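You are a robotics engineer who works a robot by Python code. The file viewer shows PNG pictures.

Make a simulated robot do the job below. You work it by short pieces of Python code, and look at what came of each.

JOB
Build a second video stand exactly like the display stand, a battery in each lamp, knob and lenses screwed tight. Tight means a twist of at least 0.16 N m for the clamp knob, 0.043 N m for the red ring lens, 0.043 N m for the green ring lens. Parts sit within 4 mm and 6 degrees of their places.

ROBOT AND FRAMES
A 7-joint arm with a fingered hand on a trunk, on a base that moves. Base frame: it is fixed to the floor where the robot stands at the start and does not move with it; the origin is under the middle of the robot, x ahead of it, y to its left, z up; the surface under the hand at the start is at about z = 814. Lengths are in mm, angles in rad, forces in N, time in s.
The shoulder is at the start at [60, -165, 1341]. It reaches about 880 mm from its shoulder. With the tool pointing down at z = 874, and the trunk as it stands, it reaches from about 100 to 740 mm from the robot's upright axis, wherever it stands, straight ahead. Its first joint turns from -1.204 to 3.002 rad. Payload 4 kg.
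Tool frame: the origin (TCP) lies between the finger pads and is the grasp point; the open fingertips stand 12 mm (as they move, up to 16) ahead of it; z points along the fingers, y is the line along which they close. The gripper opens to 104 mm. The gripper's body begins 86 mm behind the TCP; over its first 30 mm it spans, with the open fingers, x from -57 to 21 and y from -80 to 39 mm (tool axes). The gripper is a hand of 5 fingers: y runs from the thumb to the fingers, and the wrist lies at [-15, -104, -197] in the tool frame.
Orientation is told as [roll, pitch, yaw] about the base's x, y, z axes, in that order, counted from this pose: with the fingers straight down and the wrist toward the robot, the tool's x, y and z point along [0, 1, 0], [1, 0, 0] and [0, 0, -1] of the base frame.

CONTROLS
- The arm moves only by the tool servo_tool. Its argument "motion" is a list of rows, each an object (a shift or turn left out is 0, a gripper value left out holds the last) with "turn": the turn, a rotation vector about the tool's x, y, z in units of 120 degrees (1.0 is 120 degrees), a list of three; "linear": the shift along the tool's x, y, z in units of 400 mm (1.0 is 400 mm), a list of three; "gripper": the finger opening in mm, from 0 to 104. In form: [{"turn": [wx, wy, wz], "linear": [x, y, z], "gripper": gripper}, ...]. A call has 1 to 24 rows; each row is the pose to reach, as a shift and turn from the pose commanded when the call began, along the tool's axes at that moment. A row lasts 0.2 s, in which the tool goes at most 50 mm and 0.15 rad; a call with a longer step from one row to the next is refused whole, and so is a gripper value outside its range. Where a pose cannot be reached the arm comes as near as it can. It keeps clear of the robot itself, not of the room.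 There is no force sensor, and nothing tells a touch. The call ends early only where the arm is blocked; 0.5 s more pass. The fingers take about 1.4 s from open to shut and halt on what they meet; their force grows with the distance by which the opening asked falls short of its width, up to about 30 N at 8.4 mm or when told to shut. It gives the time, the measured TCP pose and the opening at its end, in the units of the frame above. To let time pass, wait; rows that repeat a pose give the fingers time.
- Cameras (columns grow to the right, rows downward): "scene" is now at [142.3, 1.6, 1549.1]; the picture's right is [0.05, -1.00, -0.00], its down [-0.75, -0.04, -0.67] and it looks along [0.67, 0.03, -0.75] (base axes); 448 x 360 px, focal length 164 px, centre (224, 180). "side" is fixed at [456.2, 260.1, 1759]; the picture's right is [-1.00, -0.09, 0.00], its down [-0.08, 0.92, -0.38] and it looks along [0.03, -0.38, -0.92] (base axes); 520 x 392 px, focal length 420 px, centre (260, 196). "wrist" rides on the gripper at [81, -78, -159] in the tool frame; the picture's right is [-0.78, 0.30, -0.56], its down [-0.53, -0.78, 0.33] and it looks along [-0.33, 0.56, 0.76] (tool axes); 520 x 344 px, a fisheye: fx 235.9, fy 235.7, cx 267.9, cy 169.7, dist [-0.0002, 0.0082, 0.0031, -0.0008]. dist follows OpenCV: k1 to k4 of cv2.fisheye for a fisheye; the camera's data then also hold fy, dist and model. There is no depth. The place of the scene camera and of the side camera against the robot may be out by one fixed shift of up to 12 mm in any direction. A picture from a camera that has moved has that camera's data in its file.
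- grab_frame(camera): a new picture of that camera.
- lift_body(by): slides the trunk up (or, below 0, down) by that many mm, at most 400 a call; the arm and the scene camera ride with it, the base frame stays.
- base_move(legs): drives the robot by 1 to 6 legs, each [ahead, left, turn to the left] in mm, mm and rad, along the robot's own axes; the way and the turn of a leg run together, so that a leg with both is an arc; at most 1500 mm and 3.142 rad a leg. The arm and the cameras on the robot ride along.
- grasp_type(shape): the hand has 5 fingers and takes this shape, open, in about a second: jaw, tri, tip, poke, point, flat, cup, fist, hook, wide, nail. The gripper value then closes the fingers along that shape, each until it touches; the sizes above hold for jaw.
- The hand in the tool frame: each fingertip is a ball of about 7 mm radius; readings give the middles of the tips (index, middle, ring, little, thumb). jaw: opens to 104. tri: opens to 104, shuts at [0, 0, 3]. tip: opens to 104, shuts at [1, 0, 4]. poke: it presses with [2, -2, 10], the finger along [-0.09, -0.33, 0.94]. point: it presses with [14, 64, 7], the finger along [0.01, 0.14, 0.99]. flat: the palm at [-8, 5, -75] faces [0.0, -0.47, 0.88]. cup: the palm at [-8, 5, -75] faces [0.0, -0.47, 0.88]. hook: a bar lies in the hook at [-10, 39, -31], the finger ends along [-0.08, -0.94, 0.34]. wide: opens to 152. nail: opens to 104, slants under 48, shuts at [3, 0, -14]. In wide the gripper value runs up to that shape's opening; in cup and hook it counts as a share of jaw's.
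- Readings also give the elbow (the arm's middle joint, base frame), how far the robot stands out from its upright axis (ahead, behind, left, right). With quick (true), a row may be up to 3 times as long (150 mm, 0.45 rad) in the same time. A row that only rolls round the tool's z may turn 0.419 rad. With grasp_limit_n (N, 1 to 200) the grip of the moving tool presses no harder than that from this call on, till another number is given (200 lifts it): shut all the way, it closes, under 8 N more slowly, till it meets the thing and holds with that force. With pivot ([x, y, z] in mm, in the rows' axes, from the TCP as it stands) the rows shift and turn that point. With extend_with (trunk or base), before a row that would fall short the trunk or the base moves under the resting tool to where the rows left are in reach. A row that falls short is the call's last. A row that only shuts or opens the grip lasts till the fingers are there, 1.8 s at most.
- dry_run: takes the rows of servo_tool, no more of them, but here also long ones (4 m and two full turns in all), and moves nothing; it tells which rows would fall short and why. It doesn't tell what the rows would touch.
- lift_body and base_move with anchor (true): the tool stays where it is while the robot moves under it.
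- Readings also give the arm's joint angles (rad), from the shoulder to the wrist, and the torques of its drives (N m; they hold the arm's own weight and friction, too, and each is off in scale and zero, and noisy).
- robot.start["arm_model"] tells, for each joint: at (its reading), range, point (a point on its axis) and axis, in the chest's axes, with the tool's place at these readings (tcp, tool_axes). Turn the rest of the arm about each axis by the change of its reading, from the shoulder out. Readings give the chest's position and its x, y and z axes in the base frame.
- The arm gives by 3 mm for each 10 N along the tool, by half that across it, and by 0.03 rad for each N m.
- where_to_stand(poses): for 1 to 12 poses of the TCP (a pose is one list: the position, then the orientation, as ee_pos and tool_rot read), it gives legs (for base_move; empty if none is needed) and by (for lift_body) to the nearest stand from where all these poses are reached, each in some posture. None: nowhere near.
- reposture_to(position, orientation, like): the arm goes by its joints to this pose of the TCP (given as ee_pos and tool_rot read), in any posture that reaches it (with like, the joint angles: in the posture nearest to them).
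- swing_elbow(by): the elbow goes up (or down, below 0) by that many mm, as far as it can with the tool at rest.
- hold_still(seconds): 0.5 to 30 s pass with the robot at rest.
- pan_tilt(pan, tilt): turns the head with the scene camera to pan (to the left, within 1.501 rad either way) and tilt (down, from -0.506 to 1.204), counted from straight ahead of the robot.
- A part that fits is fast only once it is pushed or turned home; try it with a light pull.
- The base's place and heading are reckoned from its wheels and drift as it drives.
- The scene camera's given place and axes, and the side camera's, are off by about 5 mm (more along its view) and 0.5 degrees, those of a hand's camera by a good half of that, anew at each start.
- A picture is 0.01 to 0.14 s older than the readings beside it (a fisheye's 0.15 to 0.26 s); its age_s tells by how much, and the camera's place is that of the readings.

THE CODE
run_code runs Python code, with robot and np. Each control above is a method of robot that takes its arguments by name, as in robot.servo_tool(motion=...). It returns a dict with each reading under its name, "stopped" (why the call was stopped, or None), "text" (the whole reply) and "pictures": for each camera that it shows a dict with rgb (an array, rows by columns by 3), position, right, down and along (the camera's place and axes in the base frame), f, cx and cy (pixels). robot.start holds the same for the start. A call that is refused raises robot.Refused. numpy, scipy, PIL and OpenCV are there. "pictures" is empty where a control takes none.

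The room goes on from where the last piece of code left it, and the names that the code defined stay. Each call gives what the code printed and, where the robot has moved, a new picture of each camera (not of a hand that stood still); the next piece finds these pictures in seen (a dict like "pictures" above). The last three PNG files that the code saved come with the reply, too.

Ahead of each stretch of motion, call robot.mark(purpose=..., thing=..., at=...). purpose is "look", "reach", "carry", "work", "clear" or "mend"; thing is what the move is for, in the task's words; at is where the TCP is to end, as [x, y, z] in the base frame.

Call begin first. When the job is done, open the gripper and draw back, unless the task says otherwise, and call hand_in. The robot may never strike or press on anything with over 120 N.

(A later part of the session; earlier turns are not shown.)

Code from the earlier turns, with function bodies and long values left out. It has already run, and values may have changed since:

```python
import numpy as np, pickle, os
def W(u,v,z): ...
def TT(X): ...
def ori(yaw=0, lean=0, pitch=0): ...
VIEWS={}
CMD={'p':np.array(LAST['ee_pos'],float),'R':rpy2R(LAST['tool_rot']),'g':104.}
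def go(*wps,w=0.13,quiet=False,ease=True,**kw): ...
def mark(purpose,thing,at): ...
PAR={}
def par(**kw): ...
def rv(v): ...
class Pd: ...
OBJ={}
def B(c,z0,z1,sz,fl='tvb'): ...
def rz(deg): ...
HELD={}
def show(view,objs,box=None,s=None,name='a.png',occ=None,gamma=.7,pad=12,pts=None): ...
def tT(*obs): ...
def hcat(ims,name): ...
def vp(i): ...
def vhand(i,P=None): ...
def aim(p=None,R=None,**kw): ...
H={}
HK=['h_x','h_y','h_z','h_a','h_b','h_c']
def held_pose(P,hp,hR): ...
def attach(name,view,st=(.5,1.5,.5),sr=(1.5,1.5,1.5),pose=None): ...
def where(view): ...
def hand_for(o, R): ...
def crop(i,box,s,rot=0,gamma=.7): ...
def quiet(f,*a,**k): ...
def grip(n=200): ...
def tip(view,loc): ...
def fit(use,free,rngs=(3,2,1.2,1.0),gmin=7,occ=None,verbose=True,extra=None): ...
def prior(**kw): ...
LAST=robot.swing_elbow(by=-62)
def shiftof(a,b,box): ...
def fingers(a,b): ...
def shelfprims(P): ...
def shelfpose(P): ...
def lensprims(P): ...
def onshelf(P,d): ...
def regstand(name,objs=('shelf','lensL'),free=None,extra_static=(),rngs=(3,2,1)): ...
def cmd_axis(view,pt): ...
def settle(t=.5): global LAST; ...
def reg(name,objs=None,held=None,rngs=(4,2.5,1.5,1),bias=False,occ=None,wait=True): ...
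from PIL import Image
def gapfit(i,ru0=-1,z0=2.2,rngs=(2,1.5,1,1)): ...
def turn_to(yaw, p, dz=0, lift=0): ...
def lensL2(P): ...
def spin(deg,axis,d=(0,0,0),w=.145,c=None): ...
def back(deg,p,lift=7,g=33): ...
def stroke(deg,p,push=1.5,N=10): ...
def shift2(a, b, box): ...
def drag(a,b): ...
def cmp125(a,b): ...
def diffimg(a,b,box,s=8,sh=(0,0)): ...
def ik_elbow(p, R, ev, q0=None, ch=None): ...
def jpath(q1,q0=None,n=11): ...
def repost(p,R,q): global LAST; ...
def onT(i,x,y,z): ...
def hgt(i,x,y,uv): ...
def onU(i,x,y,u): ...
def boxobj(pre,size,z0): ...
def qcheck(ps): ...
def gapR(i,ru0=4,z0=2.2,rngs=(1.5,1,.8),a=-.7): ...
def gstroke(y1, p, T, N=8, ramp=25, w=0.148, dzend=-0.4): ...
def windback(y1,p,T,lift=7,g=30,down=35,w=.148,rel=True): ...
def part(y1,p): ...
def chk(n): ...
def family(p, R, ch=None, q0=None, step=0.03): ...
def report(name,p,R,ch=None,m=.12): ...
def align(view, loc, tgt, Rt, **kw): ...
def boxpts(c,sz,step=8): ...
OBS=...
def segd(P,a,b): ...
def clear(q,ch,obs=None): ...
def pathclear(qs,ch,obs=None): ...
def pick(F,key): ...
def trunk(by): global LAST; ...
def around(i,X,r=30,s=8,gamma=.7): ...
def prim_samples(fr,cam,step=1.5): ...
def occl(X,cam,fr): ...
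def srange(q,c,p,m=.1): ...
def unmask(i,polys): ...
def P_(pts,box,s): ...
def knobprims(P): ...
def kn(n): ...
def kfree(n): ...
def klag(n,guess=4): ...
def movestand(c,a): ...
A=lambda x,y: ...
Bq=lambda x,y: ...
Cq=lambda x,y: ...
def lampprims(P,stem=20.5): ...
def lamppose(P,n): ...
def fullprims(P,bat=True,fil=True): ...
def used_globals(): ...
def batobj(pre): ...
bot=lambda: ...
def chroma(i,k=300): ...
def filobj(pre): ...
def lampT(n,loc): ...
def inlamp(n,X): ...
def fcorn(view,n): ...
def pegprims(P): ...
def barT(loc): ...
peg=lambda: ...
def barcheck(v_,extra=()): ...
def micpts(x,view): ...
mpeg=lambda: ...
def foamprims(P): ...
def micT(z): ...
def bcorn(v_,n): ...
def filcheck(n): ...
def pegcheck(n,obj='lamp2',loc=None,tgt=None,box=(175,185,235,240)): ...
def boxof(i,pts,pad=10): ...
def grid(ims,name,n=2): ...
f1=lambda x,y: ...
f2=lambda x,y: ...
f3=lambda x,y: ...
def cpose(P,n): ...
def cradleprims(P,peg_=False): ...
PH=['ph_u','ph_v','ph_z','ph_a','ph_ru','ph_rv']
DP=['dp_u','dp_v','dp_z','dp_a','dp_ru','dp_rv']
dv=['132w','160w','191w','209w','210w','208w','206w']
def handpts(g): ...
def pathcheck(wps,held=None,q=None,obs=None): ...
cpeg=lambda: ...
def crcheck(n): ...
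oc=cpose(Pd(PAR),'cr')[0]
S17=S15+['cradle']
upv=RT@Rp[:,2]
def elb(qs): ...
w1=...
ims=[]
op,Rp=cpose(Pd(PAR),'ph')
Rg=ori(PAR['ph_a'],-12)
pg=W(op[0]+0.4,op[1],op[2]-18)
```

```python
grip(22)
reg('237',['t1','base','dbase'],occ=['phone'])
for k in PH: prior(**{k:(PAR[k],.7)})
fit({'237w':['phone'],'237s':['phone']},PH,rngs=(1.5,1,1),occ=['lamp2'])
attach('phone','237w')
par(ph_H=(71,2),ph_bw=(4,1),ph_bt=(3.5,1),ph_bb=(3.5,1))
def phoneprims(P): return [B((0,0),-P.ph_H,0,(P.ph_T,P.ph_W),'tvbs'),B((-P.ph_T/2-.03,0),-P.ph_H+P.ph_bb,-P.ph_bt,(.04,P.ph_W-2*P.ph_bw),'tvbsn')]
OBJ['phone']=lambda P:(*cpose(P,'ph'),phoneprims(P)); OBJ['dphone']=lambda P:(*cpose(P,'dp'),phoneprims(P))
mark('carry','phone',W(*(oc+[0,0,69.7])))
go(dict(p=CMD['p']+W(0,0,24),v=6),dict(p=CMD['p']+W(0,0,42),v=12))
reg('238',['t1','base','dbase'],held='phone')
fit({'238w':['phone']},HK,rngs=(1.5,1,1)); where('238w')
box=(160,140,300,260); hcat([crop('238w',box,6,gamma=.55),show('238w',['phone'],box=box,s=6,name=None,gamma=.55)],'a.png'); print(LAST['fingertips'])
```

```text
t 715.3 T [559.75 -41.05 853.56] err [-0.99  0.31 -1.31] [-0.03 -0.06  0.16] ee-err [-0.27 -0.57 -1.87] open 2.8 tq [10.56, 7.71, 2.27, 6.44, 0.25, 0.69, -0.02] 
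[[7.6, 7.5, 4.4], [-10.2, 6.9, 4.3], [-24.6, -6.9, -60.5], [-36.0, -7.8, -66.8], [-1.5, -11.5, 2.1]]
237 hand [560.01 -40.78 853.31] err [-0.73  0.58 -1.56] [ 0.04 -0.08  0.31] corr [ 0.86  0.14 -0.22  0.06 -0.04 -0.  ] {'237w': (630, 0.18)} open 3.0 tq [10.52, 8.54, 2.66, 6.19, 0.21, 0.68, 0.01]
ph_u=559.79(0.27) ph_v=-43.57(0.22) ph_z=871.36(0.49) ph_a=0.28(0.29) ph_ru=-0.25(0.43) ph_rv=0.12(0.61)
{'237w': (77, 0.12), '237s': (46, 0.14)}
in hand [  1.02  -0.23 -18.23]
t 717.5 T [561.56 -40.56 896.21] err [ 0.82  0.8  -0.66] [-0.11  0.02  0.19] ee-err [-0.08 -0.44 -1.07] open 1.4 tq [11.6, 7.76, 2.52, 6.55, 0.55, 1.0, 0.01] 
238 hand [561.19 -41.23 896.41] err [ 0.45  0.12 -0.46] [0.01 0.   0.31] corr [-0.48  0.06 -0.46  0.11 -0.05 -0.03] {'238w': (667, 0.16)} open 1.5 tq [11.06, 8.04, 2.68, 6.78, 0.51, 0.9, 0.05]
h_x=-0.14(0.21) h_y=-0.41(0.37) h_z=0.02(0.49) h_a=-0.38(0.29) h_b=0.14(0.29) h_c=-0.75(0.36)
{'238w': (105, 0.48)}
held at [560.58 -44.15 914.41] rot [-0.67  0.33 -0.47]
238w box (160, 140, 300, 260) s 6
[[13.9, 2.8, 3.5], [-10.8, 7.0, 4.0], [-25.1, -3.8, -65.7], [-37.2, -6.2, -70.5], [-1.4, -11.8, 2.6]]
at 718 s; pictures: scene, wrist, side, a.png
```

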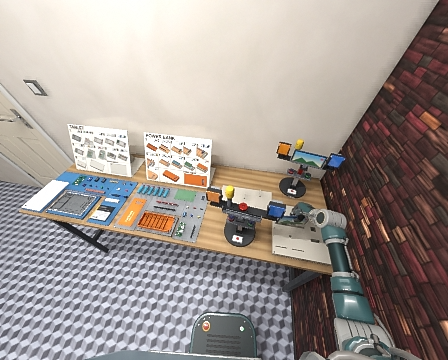

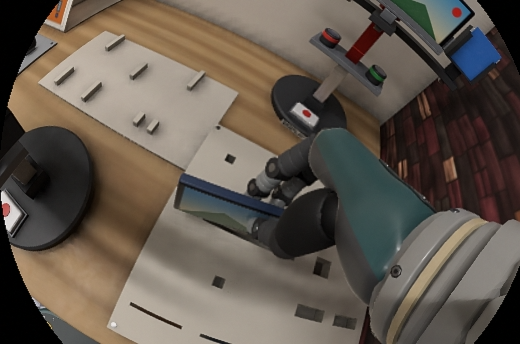

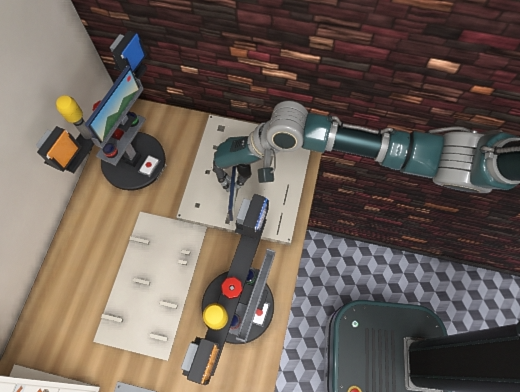

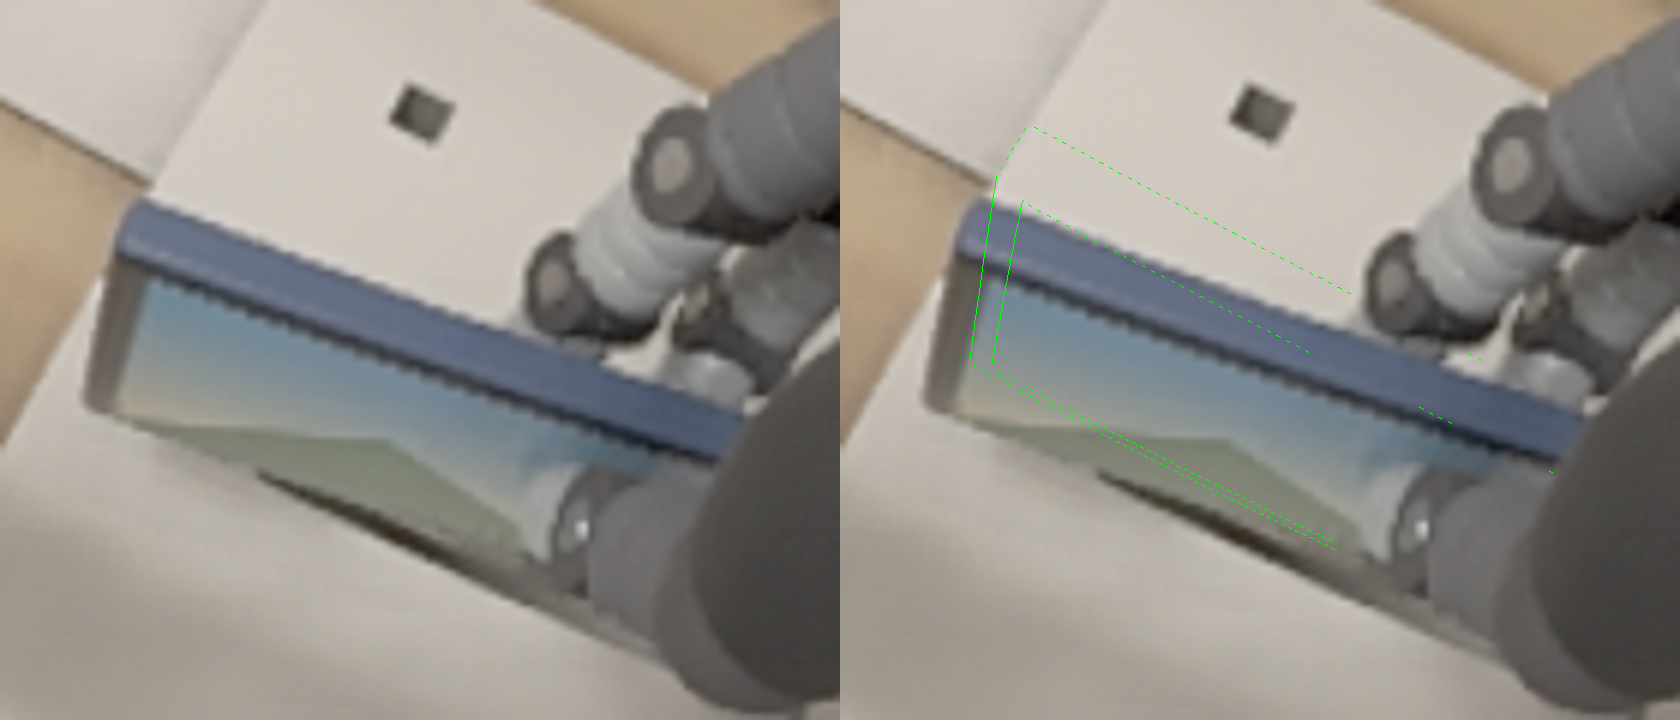

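```python
o0,R0=held_pose({**PAR,**{k:0. for k in HK}},*vhand('238w'))
par(ph_u=(o0[0]-3,3),ph_v=(o0[1],2),ph_z=(o0[2],2),ph_a=(9,3),ph_ru=(0,2),ph_rv=(0,3))
HELD.clear(); VIEWS['238w']['held']=None; VIEWS['238s']['held']=None
# triangulate the top left corner and the direction from wrist and side pictures
print(onT('238w',160+135/6,140+199/6,914.5),onT('238w',160+745/6,140+410/6,914.5))
a=onT('238w',160+135/6,140+199/6,914.5); b=onT('238w',160+745/6,140+410/6,914.5); yaw=np.degrees(np.arctan2(b[0]-a[0],a[1]-b[1])); print(yaw)
c=np.array(a)+rz(yaw)@[-4.15,-71,0]; par(ph_u=(c[0],3),ph_v=(c[1],2),ph_z=(914.5,2),ph_a=(yaw,3))
fit({'238w':['phone'],'238s':['phone']},PH,rngs=(2.5,1.5,1,1),occ=['lamp2'])
box=(160,140,300,260); hcat([show('238w',['phone'],box=box,s=6,name=None,gamma=.55),show('238s',['phone'],box=(205,150,260,230),s=9,name=None,gamma=.55)],'a.png')
```

```text
[552.3  28.3 914.5] [564.9 -53.  914.5]
8.809700666798106
ph_u=558.71(0.25) ph_v=-43.28(0.20) ph_z=915.58(0.64) ph_a=9.34(0.19) ph_ru=2.22(0.32) ph_rv=-0.74(0.17)
{'238w': (227, 0.22), '238s': (185, 0.2)}
238w box (160, 140, 300, 260) s 6
238s box (205, 150, 260, 230) s 9
at 718 s; pictures: a.png
```

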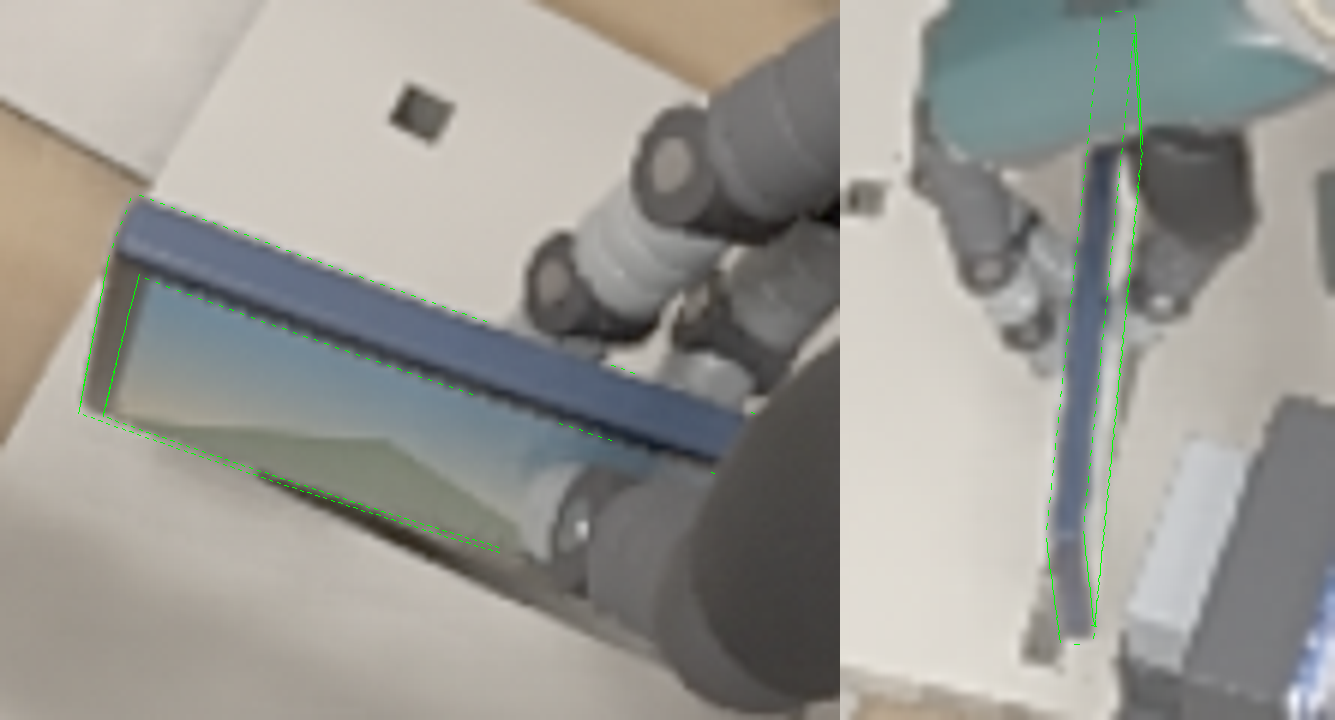

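```python
par(ph_bw=(5,1.5),ph_bt=(4,1.5),ph_bb=(4,1.5))
fit({i:['dphone'] for i in dv},DP+['ph_bw','ph_bt','ph_W'],rngs=(1.5,1,1),occ=['dcradle'])
par(ph_bb=(PAR['ph_bt'],.3))
show('191w',['dphone'],occ=['dcradle'],name='b.png')
for k in PH: prior(**{k:(PAR[k],2.)})
PAR['ph_rv']=0.5; PAR['ph_ru']=1
k_=chroma('238w')
fit({'238w':['phone'],k_:['phone'],'238s':['phone']},PH,rngs=(2.5,1.5,1,1),occ=['lamp2'])
box=(165,165,275,250); hcat([crop('238w',box,8,gamma=.7),show('238w',['phone'],box=box,s=8,name=None,gamma=.7)],'a.png')
```

```text
dp_u=791.70(0.38) dp_v=-73.52(0.16) dp_z=1112.04(0.07) dp_a=-12.30(0.29) dp_ru=0.02(0.07) dp_rv=0.20(0.38) ph_bw=4.79(0.11) ph_bt=3.87(0.08) ph_W=143.62(0.27)
{'132w': (394, 0.11), '160w': (263, 0.19), '191w': (306, 0.09), '209w': (209, 0.47), '210w': (195, 0.13), '208w': (254, 0.1), '206w': (265, 0.18)}
191w box (291, 0, 460, 133) s 7
ph_u=558.68(0.25) ph_v=-43.32(0.16) ph_z=915.19(0.62) ph_a=9.31(0.19) ph_ru=2.20(0.27) ph_rv=-0.64(0.17)
{'238w': (250, 0.34), '238wk': (174, 0.43), '238s': (186, 0.21)}
238w box (165, 165, 275, 250) s 8
at 718 s; pictures: b.png, a.png
```

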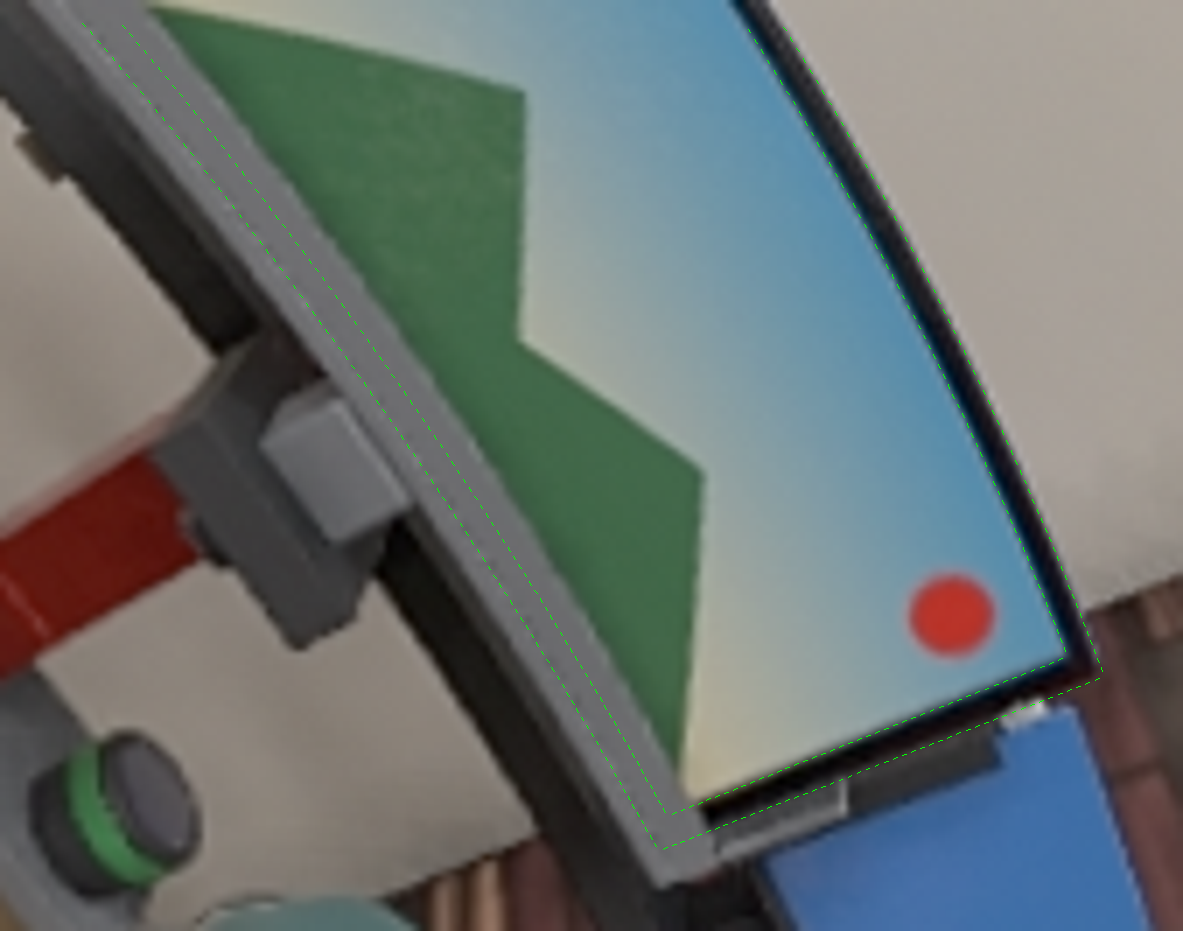

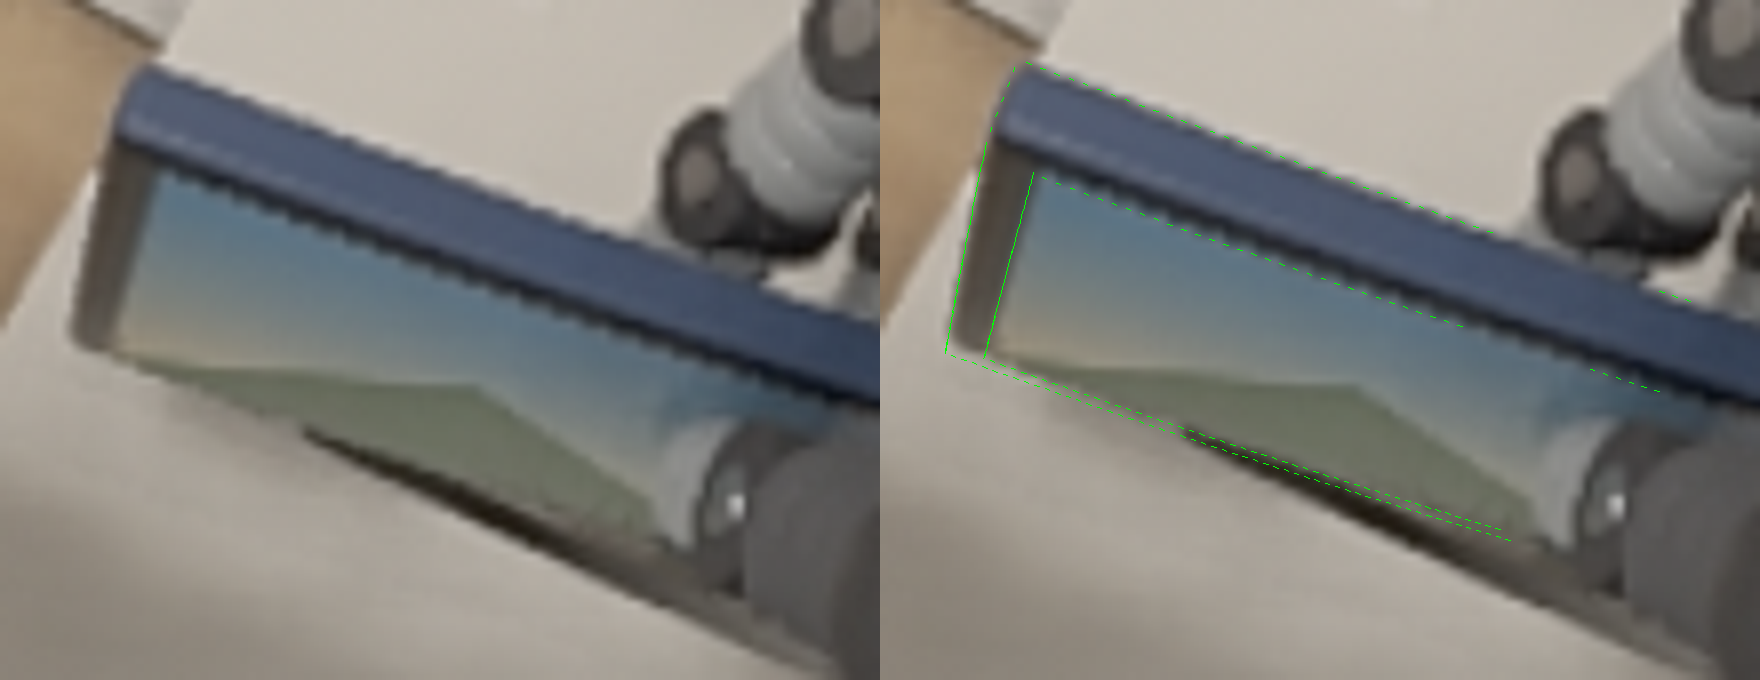

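```python
attach('phone','238w'); VIEWS['238w']['held']='phone'; VIEWS['238s']['held']='phone'
Rcr=cpose(Pd(PAR),'cr')[1]; Rt=rz(PAR['cr_a']); oc=np.array([445.6,208.0,1024.1])
seat=oc+[0,0,87.8]; ps,Rs=hand_for(seat,Rt); print(TT(ps),TT(Rs[:,2]),TT(Rs[:,1]))
for dz in(33,10):
    F=family(ps+W(0,0,dz),Rs); print(dz,[(e.round().tolist(),round(float(q[5]),2),round(float(m),2)) for q,m,e in F[::6] if m>-.1 and e[2]<1400])
php=boxpts((0,0,-35.5),(8.3,144,71))@H['R'].T+H['o']
OBS['tray']=boxpts((557,-43,812),(200,200,20))
Rm=hand_for(seat,rz(0))[1]
w2=[dict(p=W(440,-40,945),R=Rm,b=45),dict(p=W(398,30,1005),b=45),dict(p=W(400,200,1121),R=Rs,b=25),dict(p=ps+W(0,0,33),b=3),dict(p=ps+W(0,0,14))]
qs=pathcheck(w2,php); elb(qs); print(qs[:,5].round(2))
```

```text
in hand [  1.88  -2.53 -18.8 ]
[ 448.28  208.68 1093.04] [ 0.04  0.16 -0.99] [ 0.97 -0.24 -0.01]
33 [([355.0, -130.0, 1364.0], -1.56, 0.27), ([341.0, -133.0, 1314.0], -1.66, 0.27), ([323.0, -129.0, 1265.0], -1.75, 0.26), ([300.0, -115.0, 1218.0], -1.82, 0.18), ([273.0, -91.0, 1173.0], -1.89, 0.12), ([242.0, -57.0, 1134.0], -1.92, 0.08), ([209.0, -14.0, 1104.0], -1.93, 0.07), ([175.0, 38.0, 1085.0], -1.91, 0.1), ([137.0, 106.0, 1081.0], -1.84, 0.17), ([108.0, 169.0, 1094.0], -1.74, 0.05)]
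10 [([367.0, -115.0, 1399.0], -1.44, 0.29), ([353.0, -129.0, 1348.0], -1.54, 0.29), ([336.0, -133.0, 1300.0], -1.63, 0.29), ([315.0, -130.0, 1252.0], -1.71, 0.29), ([289.0, -117.0, 1206.0], -1.78, 0.23), ([259.0, -94.0, 1162.0], -1.83, 0.18), ([225.0, -60.0, 1124.0], -1.86, 0.15), ([190.0, -16.0, 1095.0], -1.86, 0.15), ([154.0, 37.0, 1078.0], -1.83, 0.18), ([115.0, 108.0, 1077.0], -1.75, 0.24), ([88.0, 172.0, 1093.0], -1.65, 0.03)]
end q [ 0.16 -0.09 -0.34  2.23 -0.34 -1.79  0.6 ] elbow [ 129.26   87.44 1075.86] min elbow v -91.0 min wrist v -94.0 limit margins [0.84 0.3  2.2  0.1  2.29 0.14 2.41]
clearance upper,fore,wrist,hand,cam [238. 104.  87.  41.  21.] at [12  0  0  6  0] of 14
fingers [100.  90.  86.  77.  52.  31.  20.  22.  16.  22.  50.  44.  27.  27.]
held [100.  83.  70.  52.  43.  50.  30.  29.  26.  29.  33.  12.   4.   5.]
elbow v [-90. -91. -88. -79. -69. -56. -38. -15.  10.  37.  66.  88.  92.  88.]
[-0.97 -1.02 -1.07 -1.14 -1.21 -1.3  -1.41 -1.52 -1.63 -1.73 -1.83 -1.87 -1.84 -1.79]
at 718 s; pictures: none, as the robot has not moved
```

```python
w2=[dict(p=W(440,-40,945),R=Rm,b=45,v=32),dict(p=W(396,30,1005),b=45,v=32),dict(p=W(400,200,1124),R=Rs,b=25,v=32),dict(p=ps+W(0,0,36),v=18)]
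go(*w2)
reg('239',S17,held='phone',bias=True,occ=['phone','foam'])
for k in HK: prior(**{k:(PAR[k],2.)})
fit({'239w':['phone'],'239s':['phone']},HK,rngs=(4,2.5,1.5,1),occ=['foam']); where('239w'); print(LAST['fingertips'],LAST['joint angles'],TT(LAST['elbow']))
def incr(X): o,R_=cpose(Pd(PAR),'cr'); return R_.T@(np.array(X)-o)
def pcorn(v): print('bottom corners in cradle frame',[incr(tip(v,(0,s_*PAR['ph_W']/2,-PAR['ph_H']))).round(2) for s_ in(1,-1)],'top',incr(tip(v,(0,0,0))).round(2))
pcorn('239w')
box=(150,150,290,260); hcat([crop('239w',box,6,gamma=.7),show('239w',['phone','cradle'],box=box,s=6,name=None,gamma=.7)],'a.png')
box=(225,240,290,350); hcat([crop('239s',box,8,gamma=.7),show('239s',['phone','cradle'],box=box,s=8,name=None,gamma=.7)],'b.png')
```

```text
t 721.9 T [ 449.39  207.26 1129.58] err [ 1.11 -1.42  0.54] [-0.14 -0.07  0.06] ee-err [ 0.25 -1.49  0.66] open 1.9 tq [11.38, -0.25, 1.41, 5.21, -0.47, 0.85, 0.1] 
239 hand [ 447.8   207.98 1129.56] err [-0.49 -0.7   0.52] [-0.2  -0.18  0.33] corr [-1.13  1.27 -1.08  0.21 -0.02 -0.28] {'239w': (1046, 0.37)} open 2.5 tq [11.31, -0.29, 1.54, 5.19, -0.47, 0.72, 0.09]
h_x=-1.68(0.31) h_y=0.33(0.21) h_z=-3.09(0.65) h_a=2.39(0.41) h_b=1.49(0.17) h_c=0.60(0.17)
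{'239w': (213, 0.48), '239s': (261, 0.35)}
held at [ 444.87  205.17 1151.19] rot [ 2.26  1.19 -4.51]
[[3.2, 7.0, 4.1], [-8.9, 7.6, 4.0], [-25.1, -3.8, -65.7], [-37.2, -6.2, -70.5], [-2.8, -11.0, 2.6]] [0.346, 0.201, -0.524, 2.26, -0.08, -1.946, 0.935] [ 199.81    3.95 1097.  ]
bottom corners in cradle frame [array([-3.  , 71.63, 58.55]), array([ -0.76, -71.89,  53.63])] top [  0.22  -2.53 127.02]
239w box (150, 150, 290, 260) s 6
239s box (225, 240, 290, 350) s 8
at 722 s; pictures: scene, wrist, side, a.png, b.png
```

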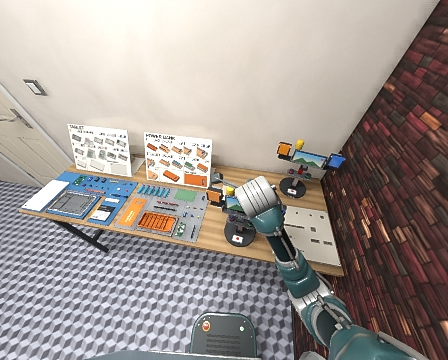

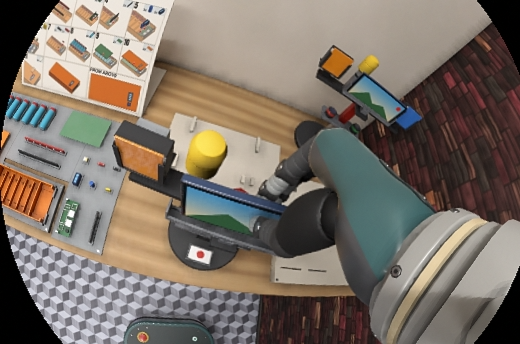

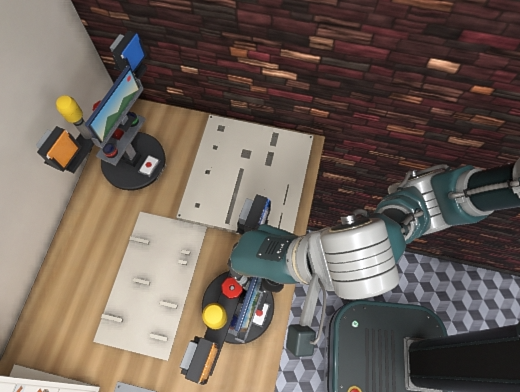

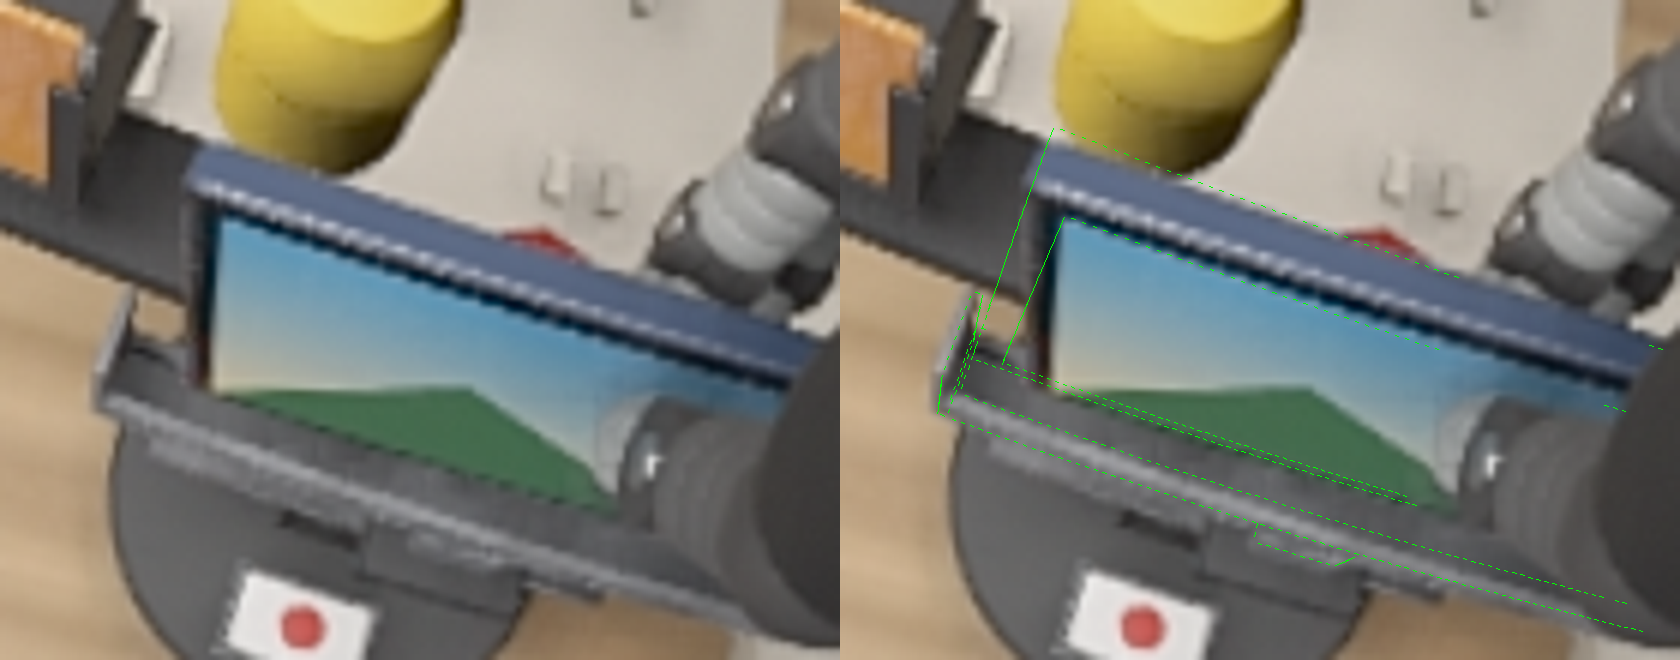

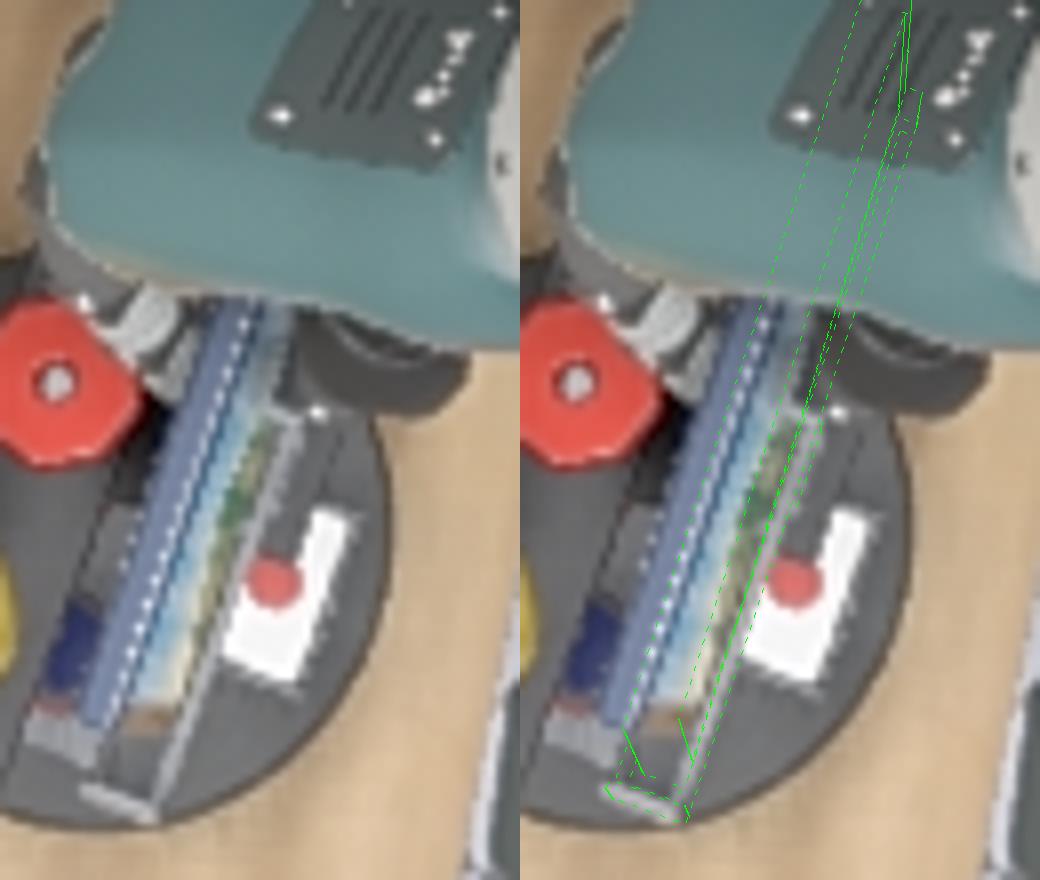

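```python
A1=tT(('239w',(150+222/6,150+215/6)),('239s',(225+122/8,240+712/8)))
A2=tT(('239w',(150+212/6,150+392/6)),('239s',(225+178/8,240+702/8)))
print(A1,A2, np.linalg.norm(A1[0]-A2[0]))
grid([crop('239s',(228,295,268,345),16,gamma=.8),crop('239w',(170,165,240,235),11,gamma=.8)],'a.png')
crop('239w',(100,100,340,300),5,gamma=.8).save('b.png')
```

```text
(array([ 453.48,  271.94, 1131.39]), [[0.5, 0.1], [-0.0, 0.3]]) (array([ 446.79,  264.38, 1069.76]), [[1.2, 0.1], [-0.1, 0.8]]) 62.45088959794702
at 722 s; pictures: a.png, b.png
```

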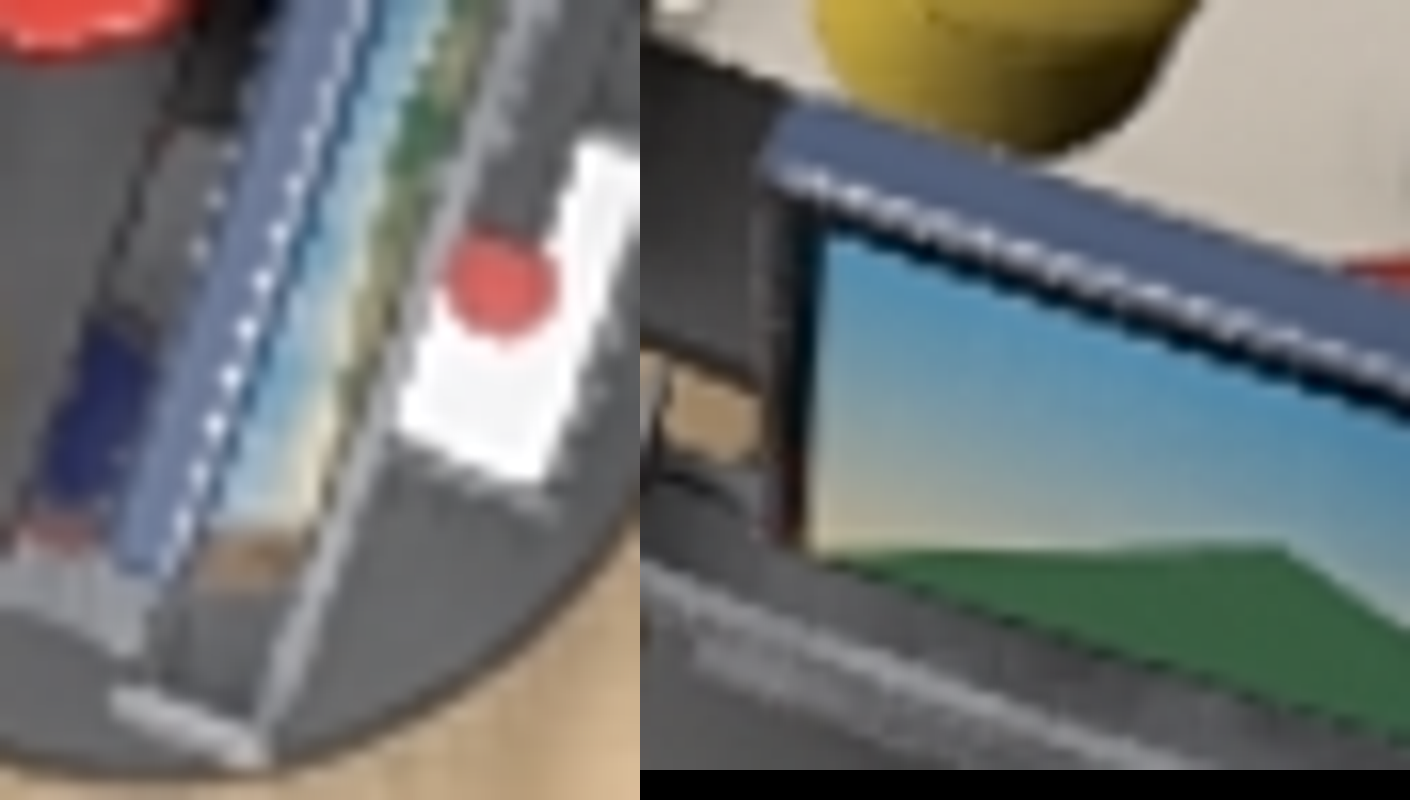

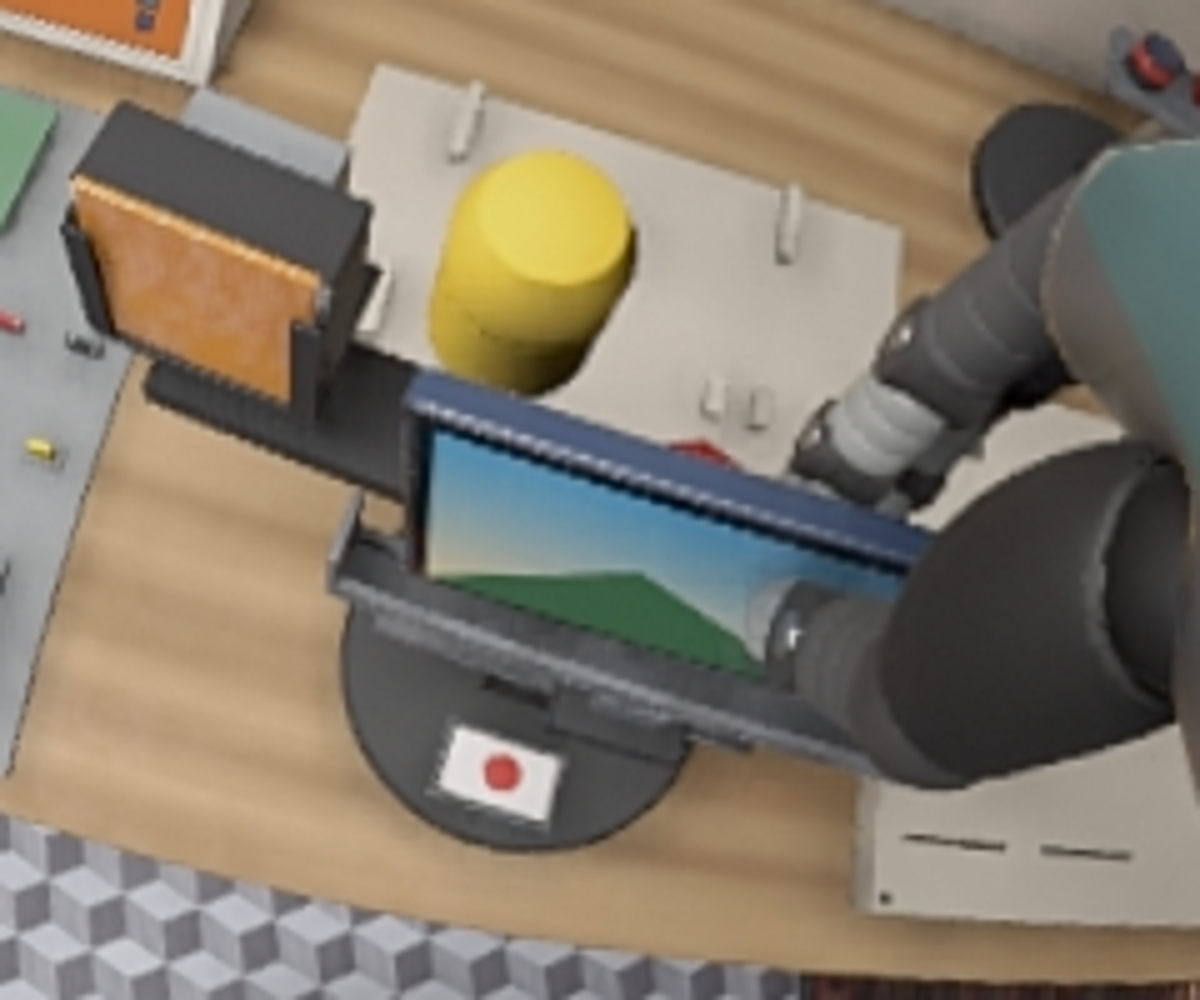

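```python
def refit(n,init=None,sg=2.):
    HELD.clear()
    if init: par(**{k:(x,sg) for k,x in zip(PH,init)})
    for c in 'ws': VIEWS[n+c]['held']=None
    for it in range(2):
        fit({n+'w':['phone'],n+'s':['phone']},PH,rngs=(3,2,1.5,1) if it==0 else (1.5,1),occ=['foam'],verbose=it==1)
        if it==0: s=quiet(fit,{n+'w':S17+['dbase','foam']},vp(n+'w'),rngs=(2.5,1.5,1),occ=['phone']); print(s.splitlines()[-1],np.array([PAR[k] for k in vp(n+'w')]))
    attach('phone',n+'w')
    for c in 'ws': VIEWS[n+c]['held']='phone'
    pcorn(n+'w')
Ri=rz(-10)@rv(np.radians([-8.5,4.5,0])); c=A1[0]-Ri@[-4.2,67,-3.9]; print(c)
refit('239',(*c,-10,-8.5,4.5),3)
def pshow(n):
    box=(150,150,290,260); hcat([crop(n+'w',box,6,gamma=.7),show(n+'w',['phone','cradle'],box=box,s=6,name=None,gamma=.7)],'a.png')
    box=(225,285,275,350); hcat([crop(n+'s',box,12,gamma=.7),show(n+'s',['phone','cradle'],box=box,s=12,name=None,gamma=.7)],'b.png')
pshow('239')
```

```text
[ 446.88  206.38 1144.8 ]
{'239w': (1228, 0.38)} [-1.1   0.61 -1.45  0.15  0.01 -0.32]
ph_u=448.93(0.23) ph_v=206.68(0.27) ph_z=1147.31(0.63) ph_a=-7.57(0.22) ph_ru=-8.87(0.35) ph_rv=4.22(0.16)
{'239w': (234, 0.2), '239s': (241, 0.38)}
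in hand [  1.71   1.2  -17.12]
bottom corners in cradle frame [array([ 0.18, 59.17, 41.85]), array([ -4.12, -82.56,  64.64])] top [  4.09  -0.65 123.12]
239w box (150, 150, 290, 260) s 6
239s box (225, 285, 275, 350) s 12
at 722 s; pictures: a.png, b.png
```

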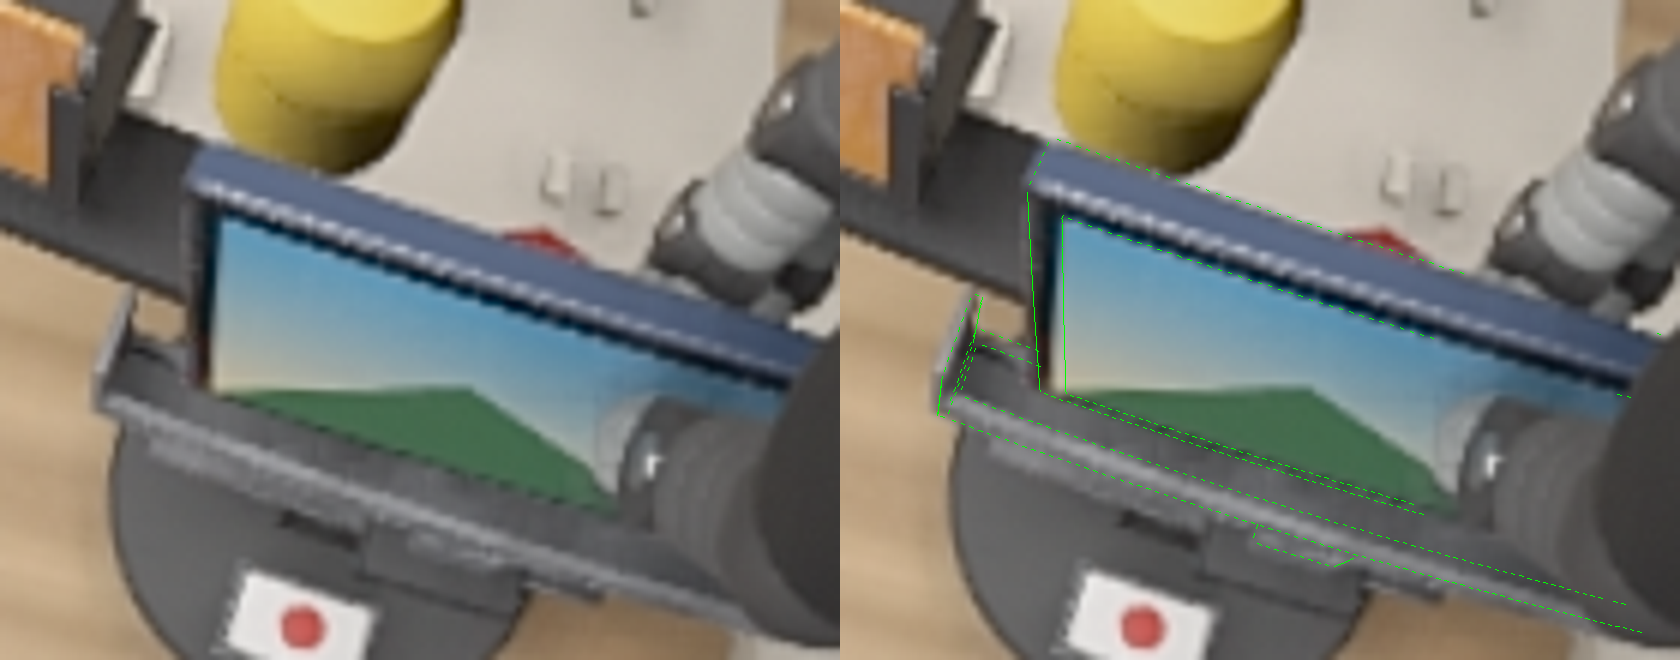

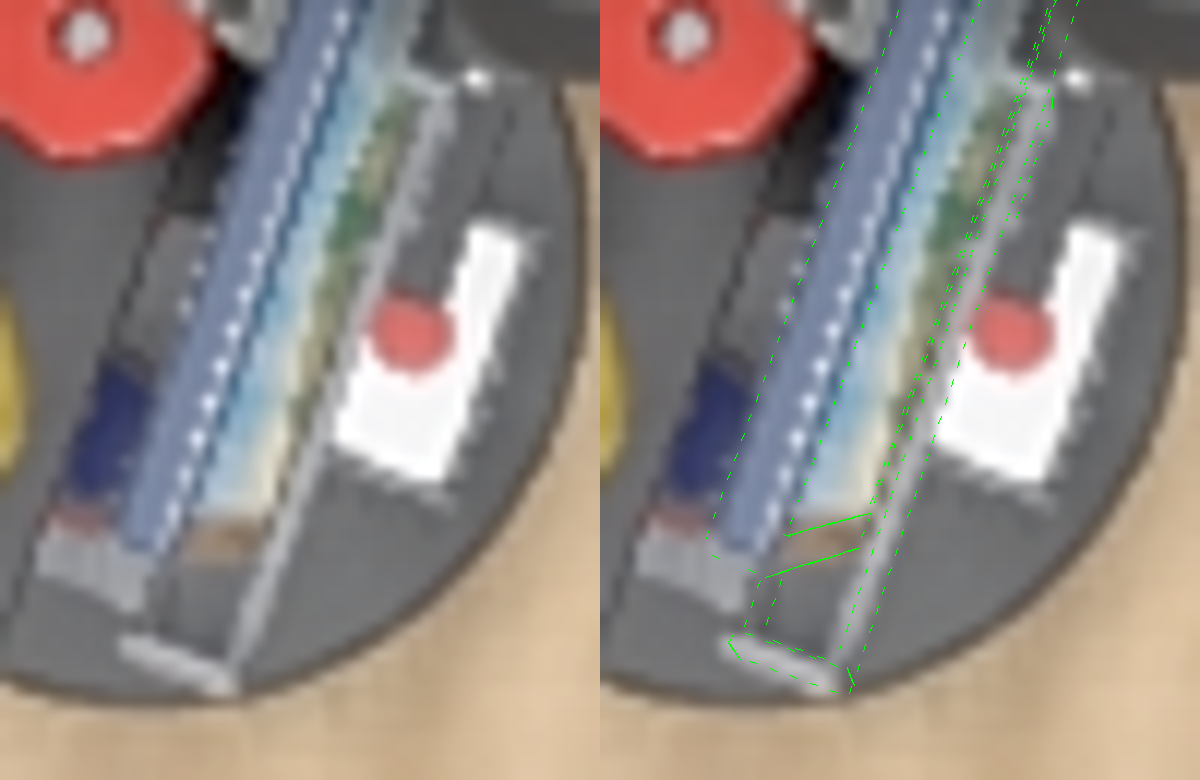

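```python
box=(175,190,290,390)
d=np.abs(VIEWS['239s']['f32']-VIEWS['238s']['f32']).mean(-1)
hcat([crop('238s',box,5),crop('239s',box,5),Image.fromarray(np.clip(d*4,0,255).astype(np.uint8)).crop(box).resize((575,1000),Image.BICUBIC).convert('RGB')],'a.png')
show('239w',S17+['dbase','foam'],occ=['phone'],box=(90,80,400,300),name='b.png')
```

```text
239w box (90, 80, 400, 300) s 4
at 722 s; pictures: a.png, b.png
```

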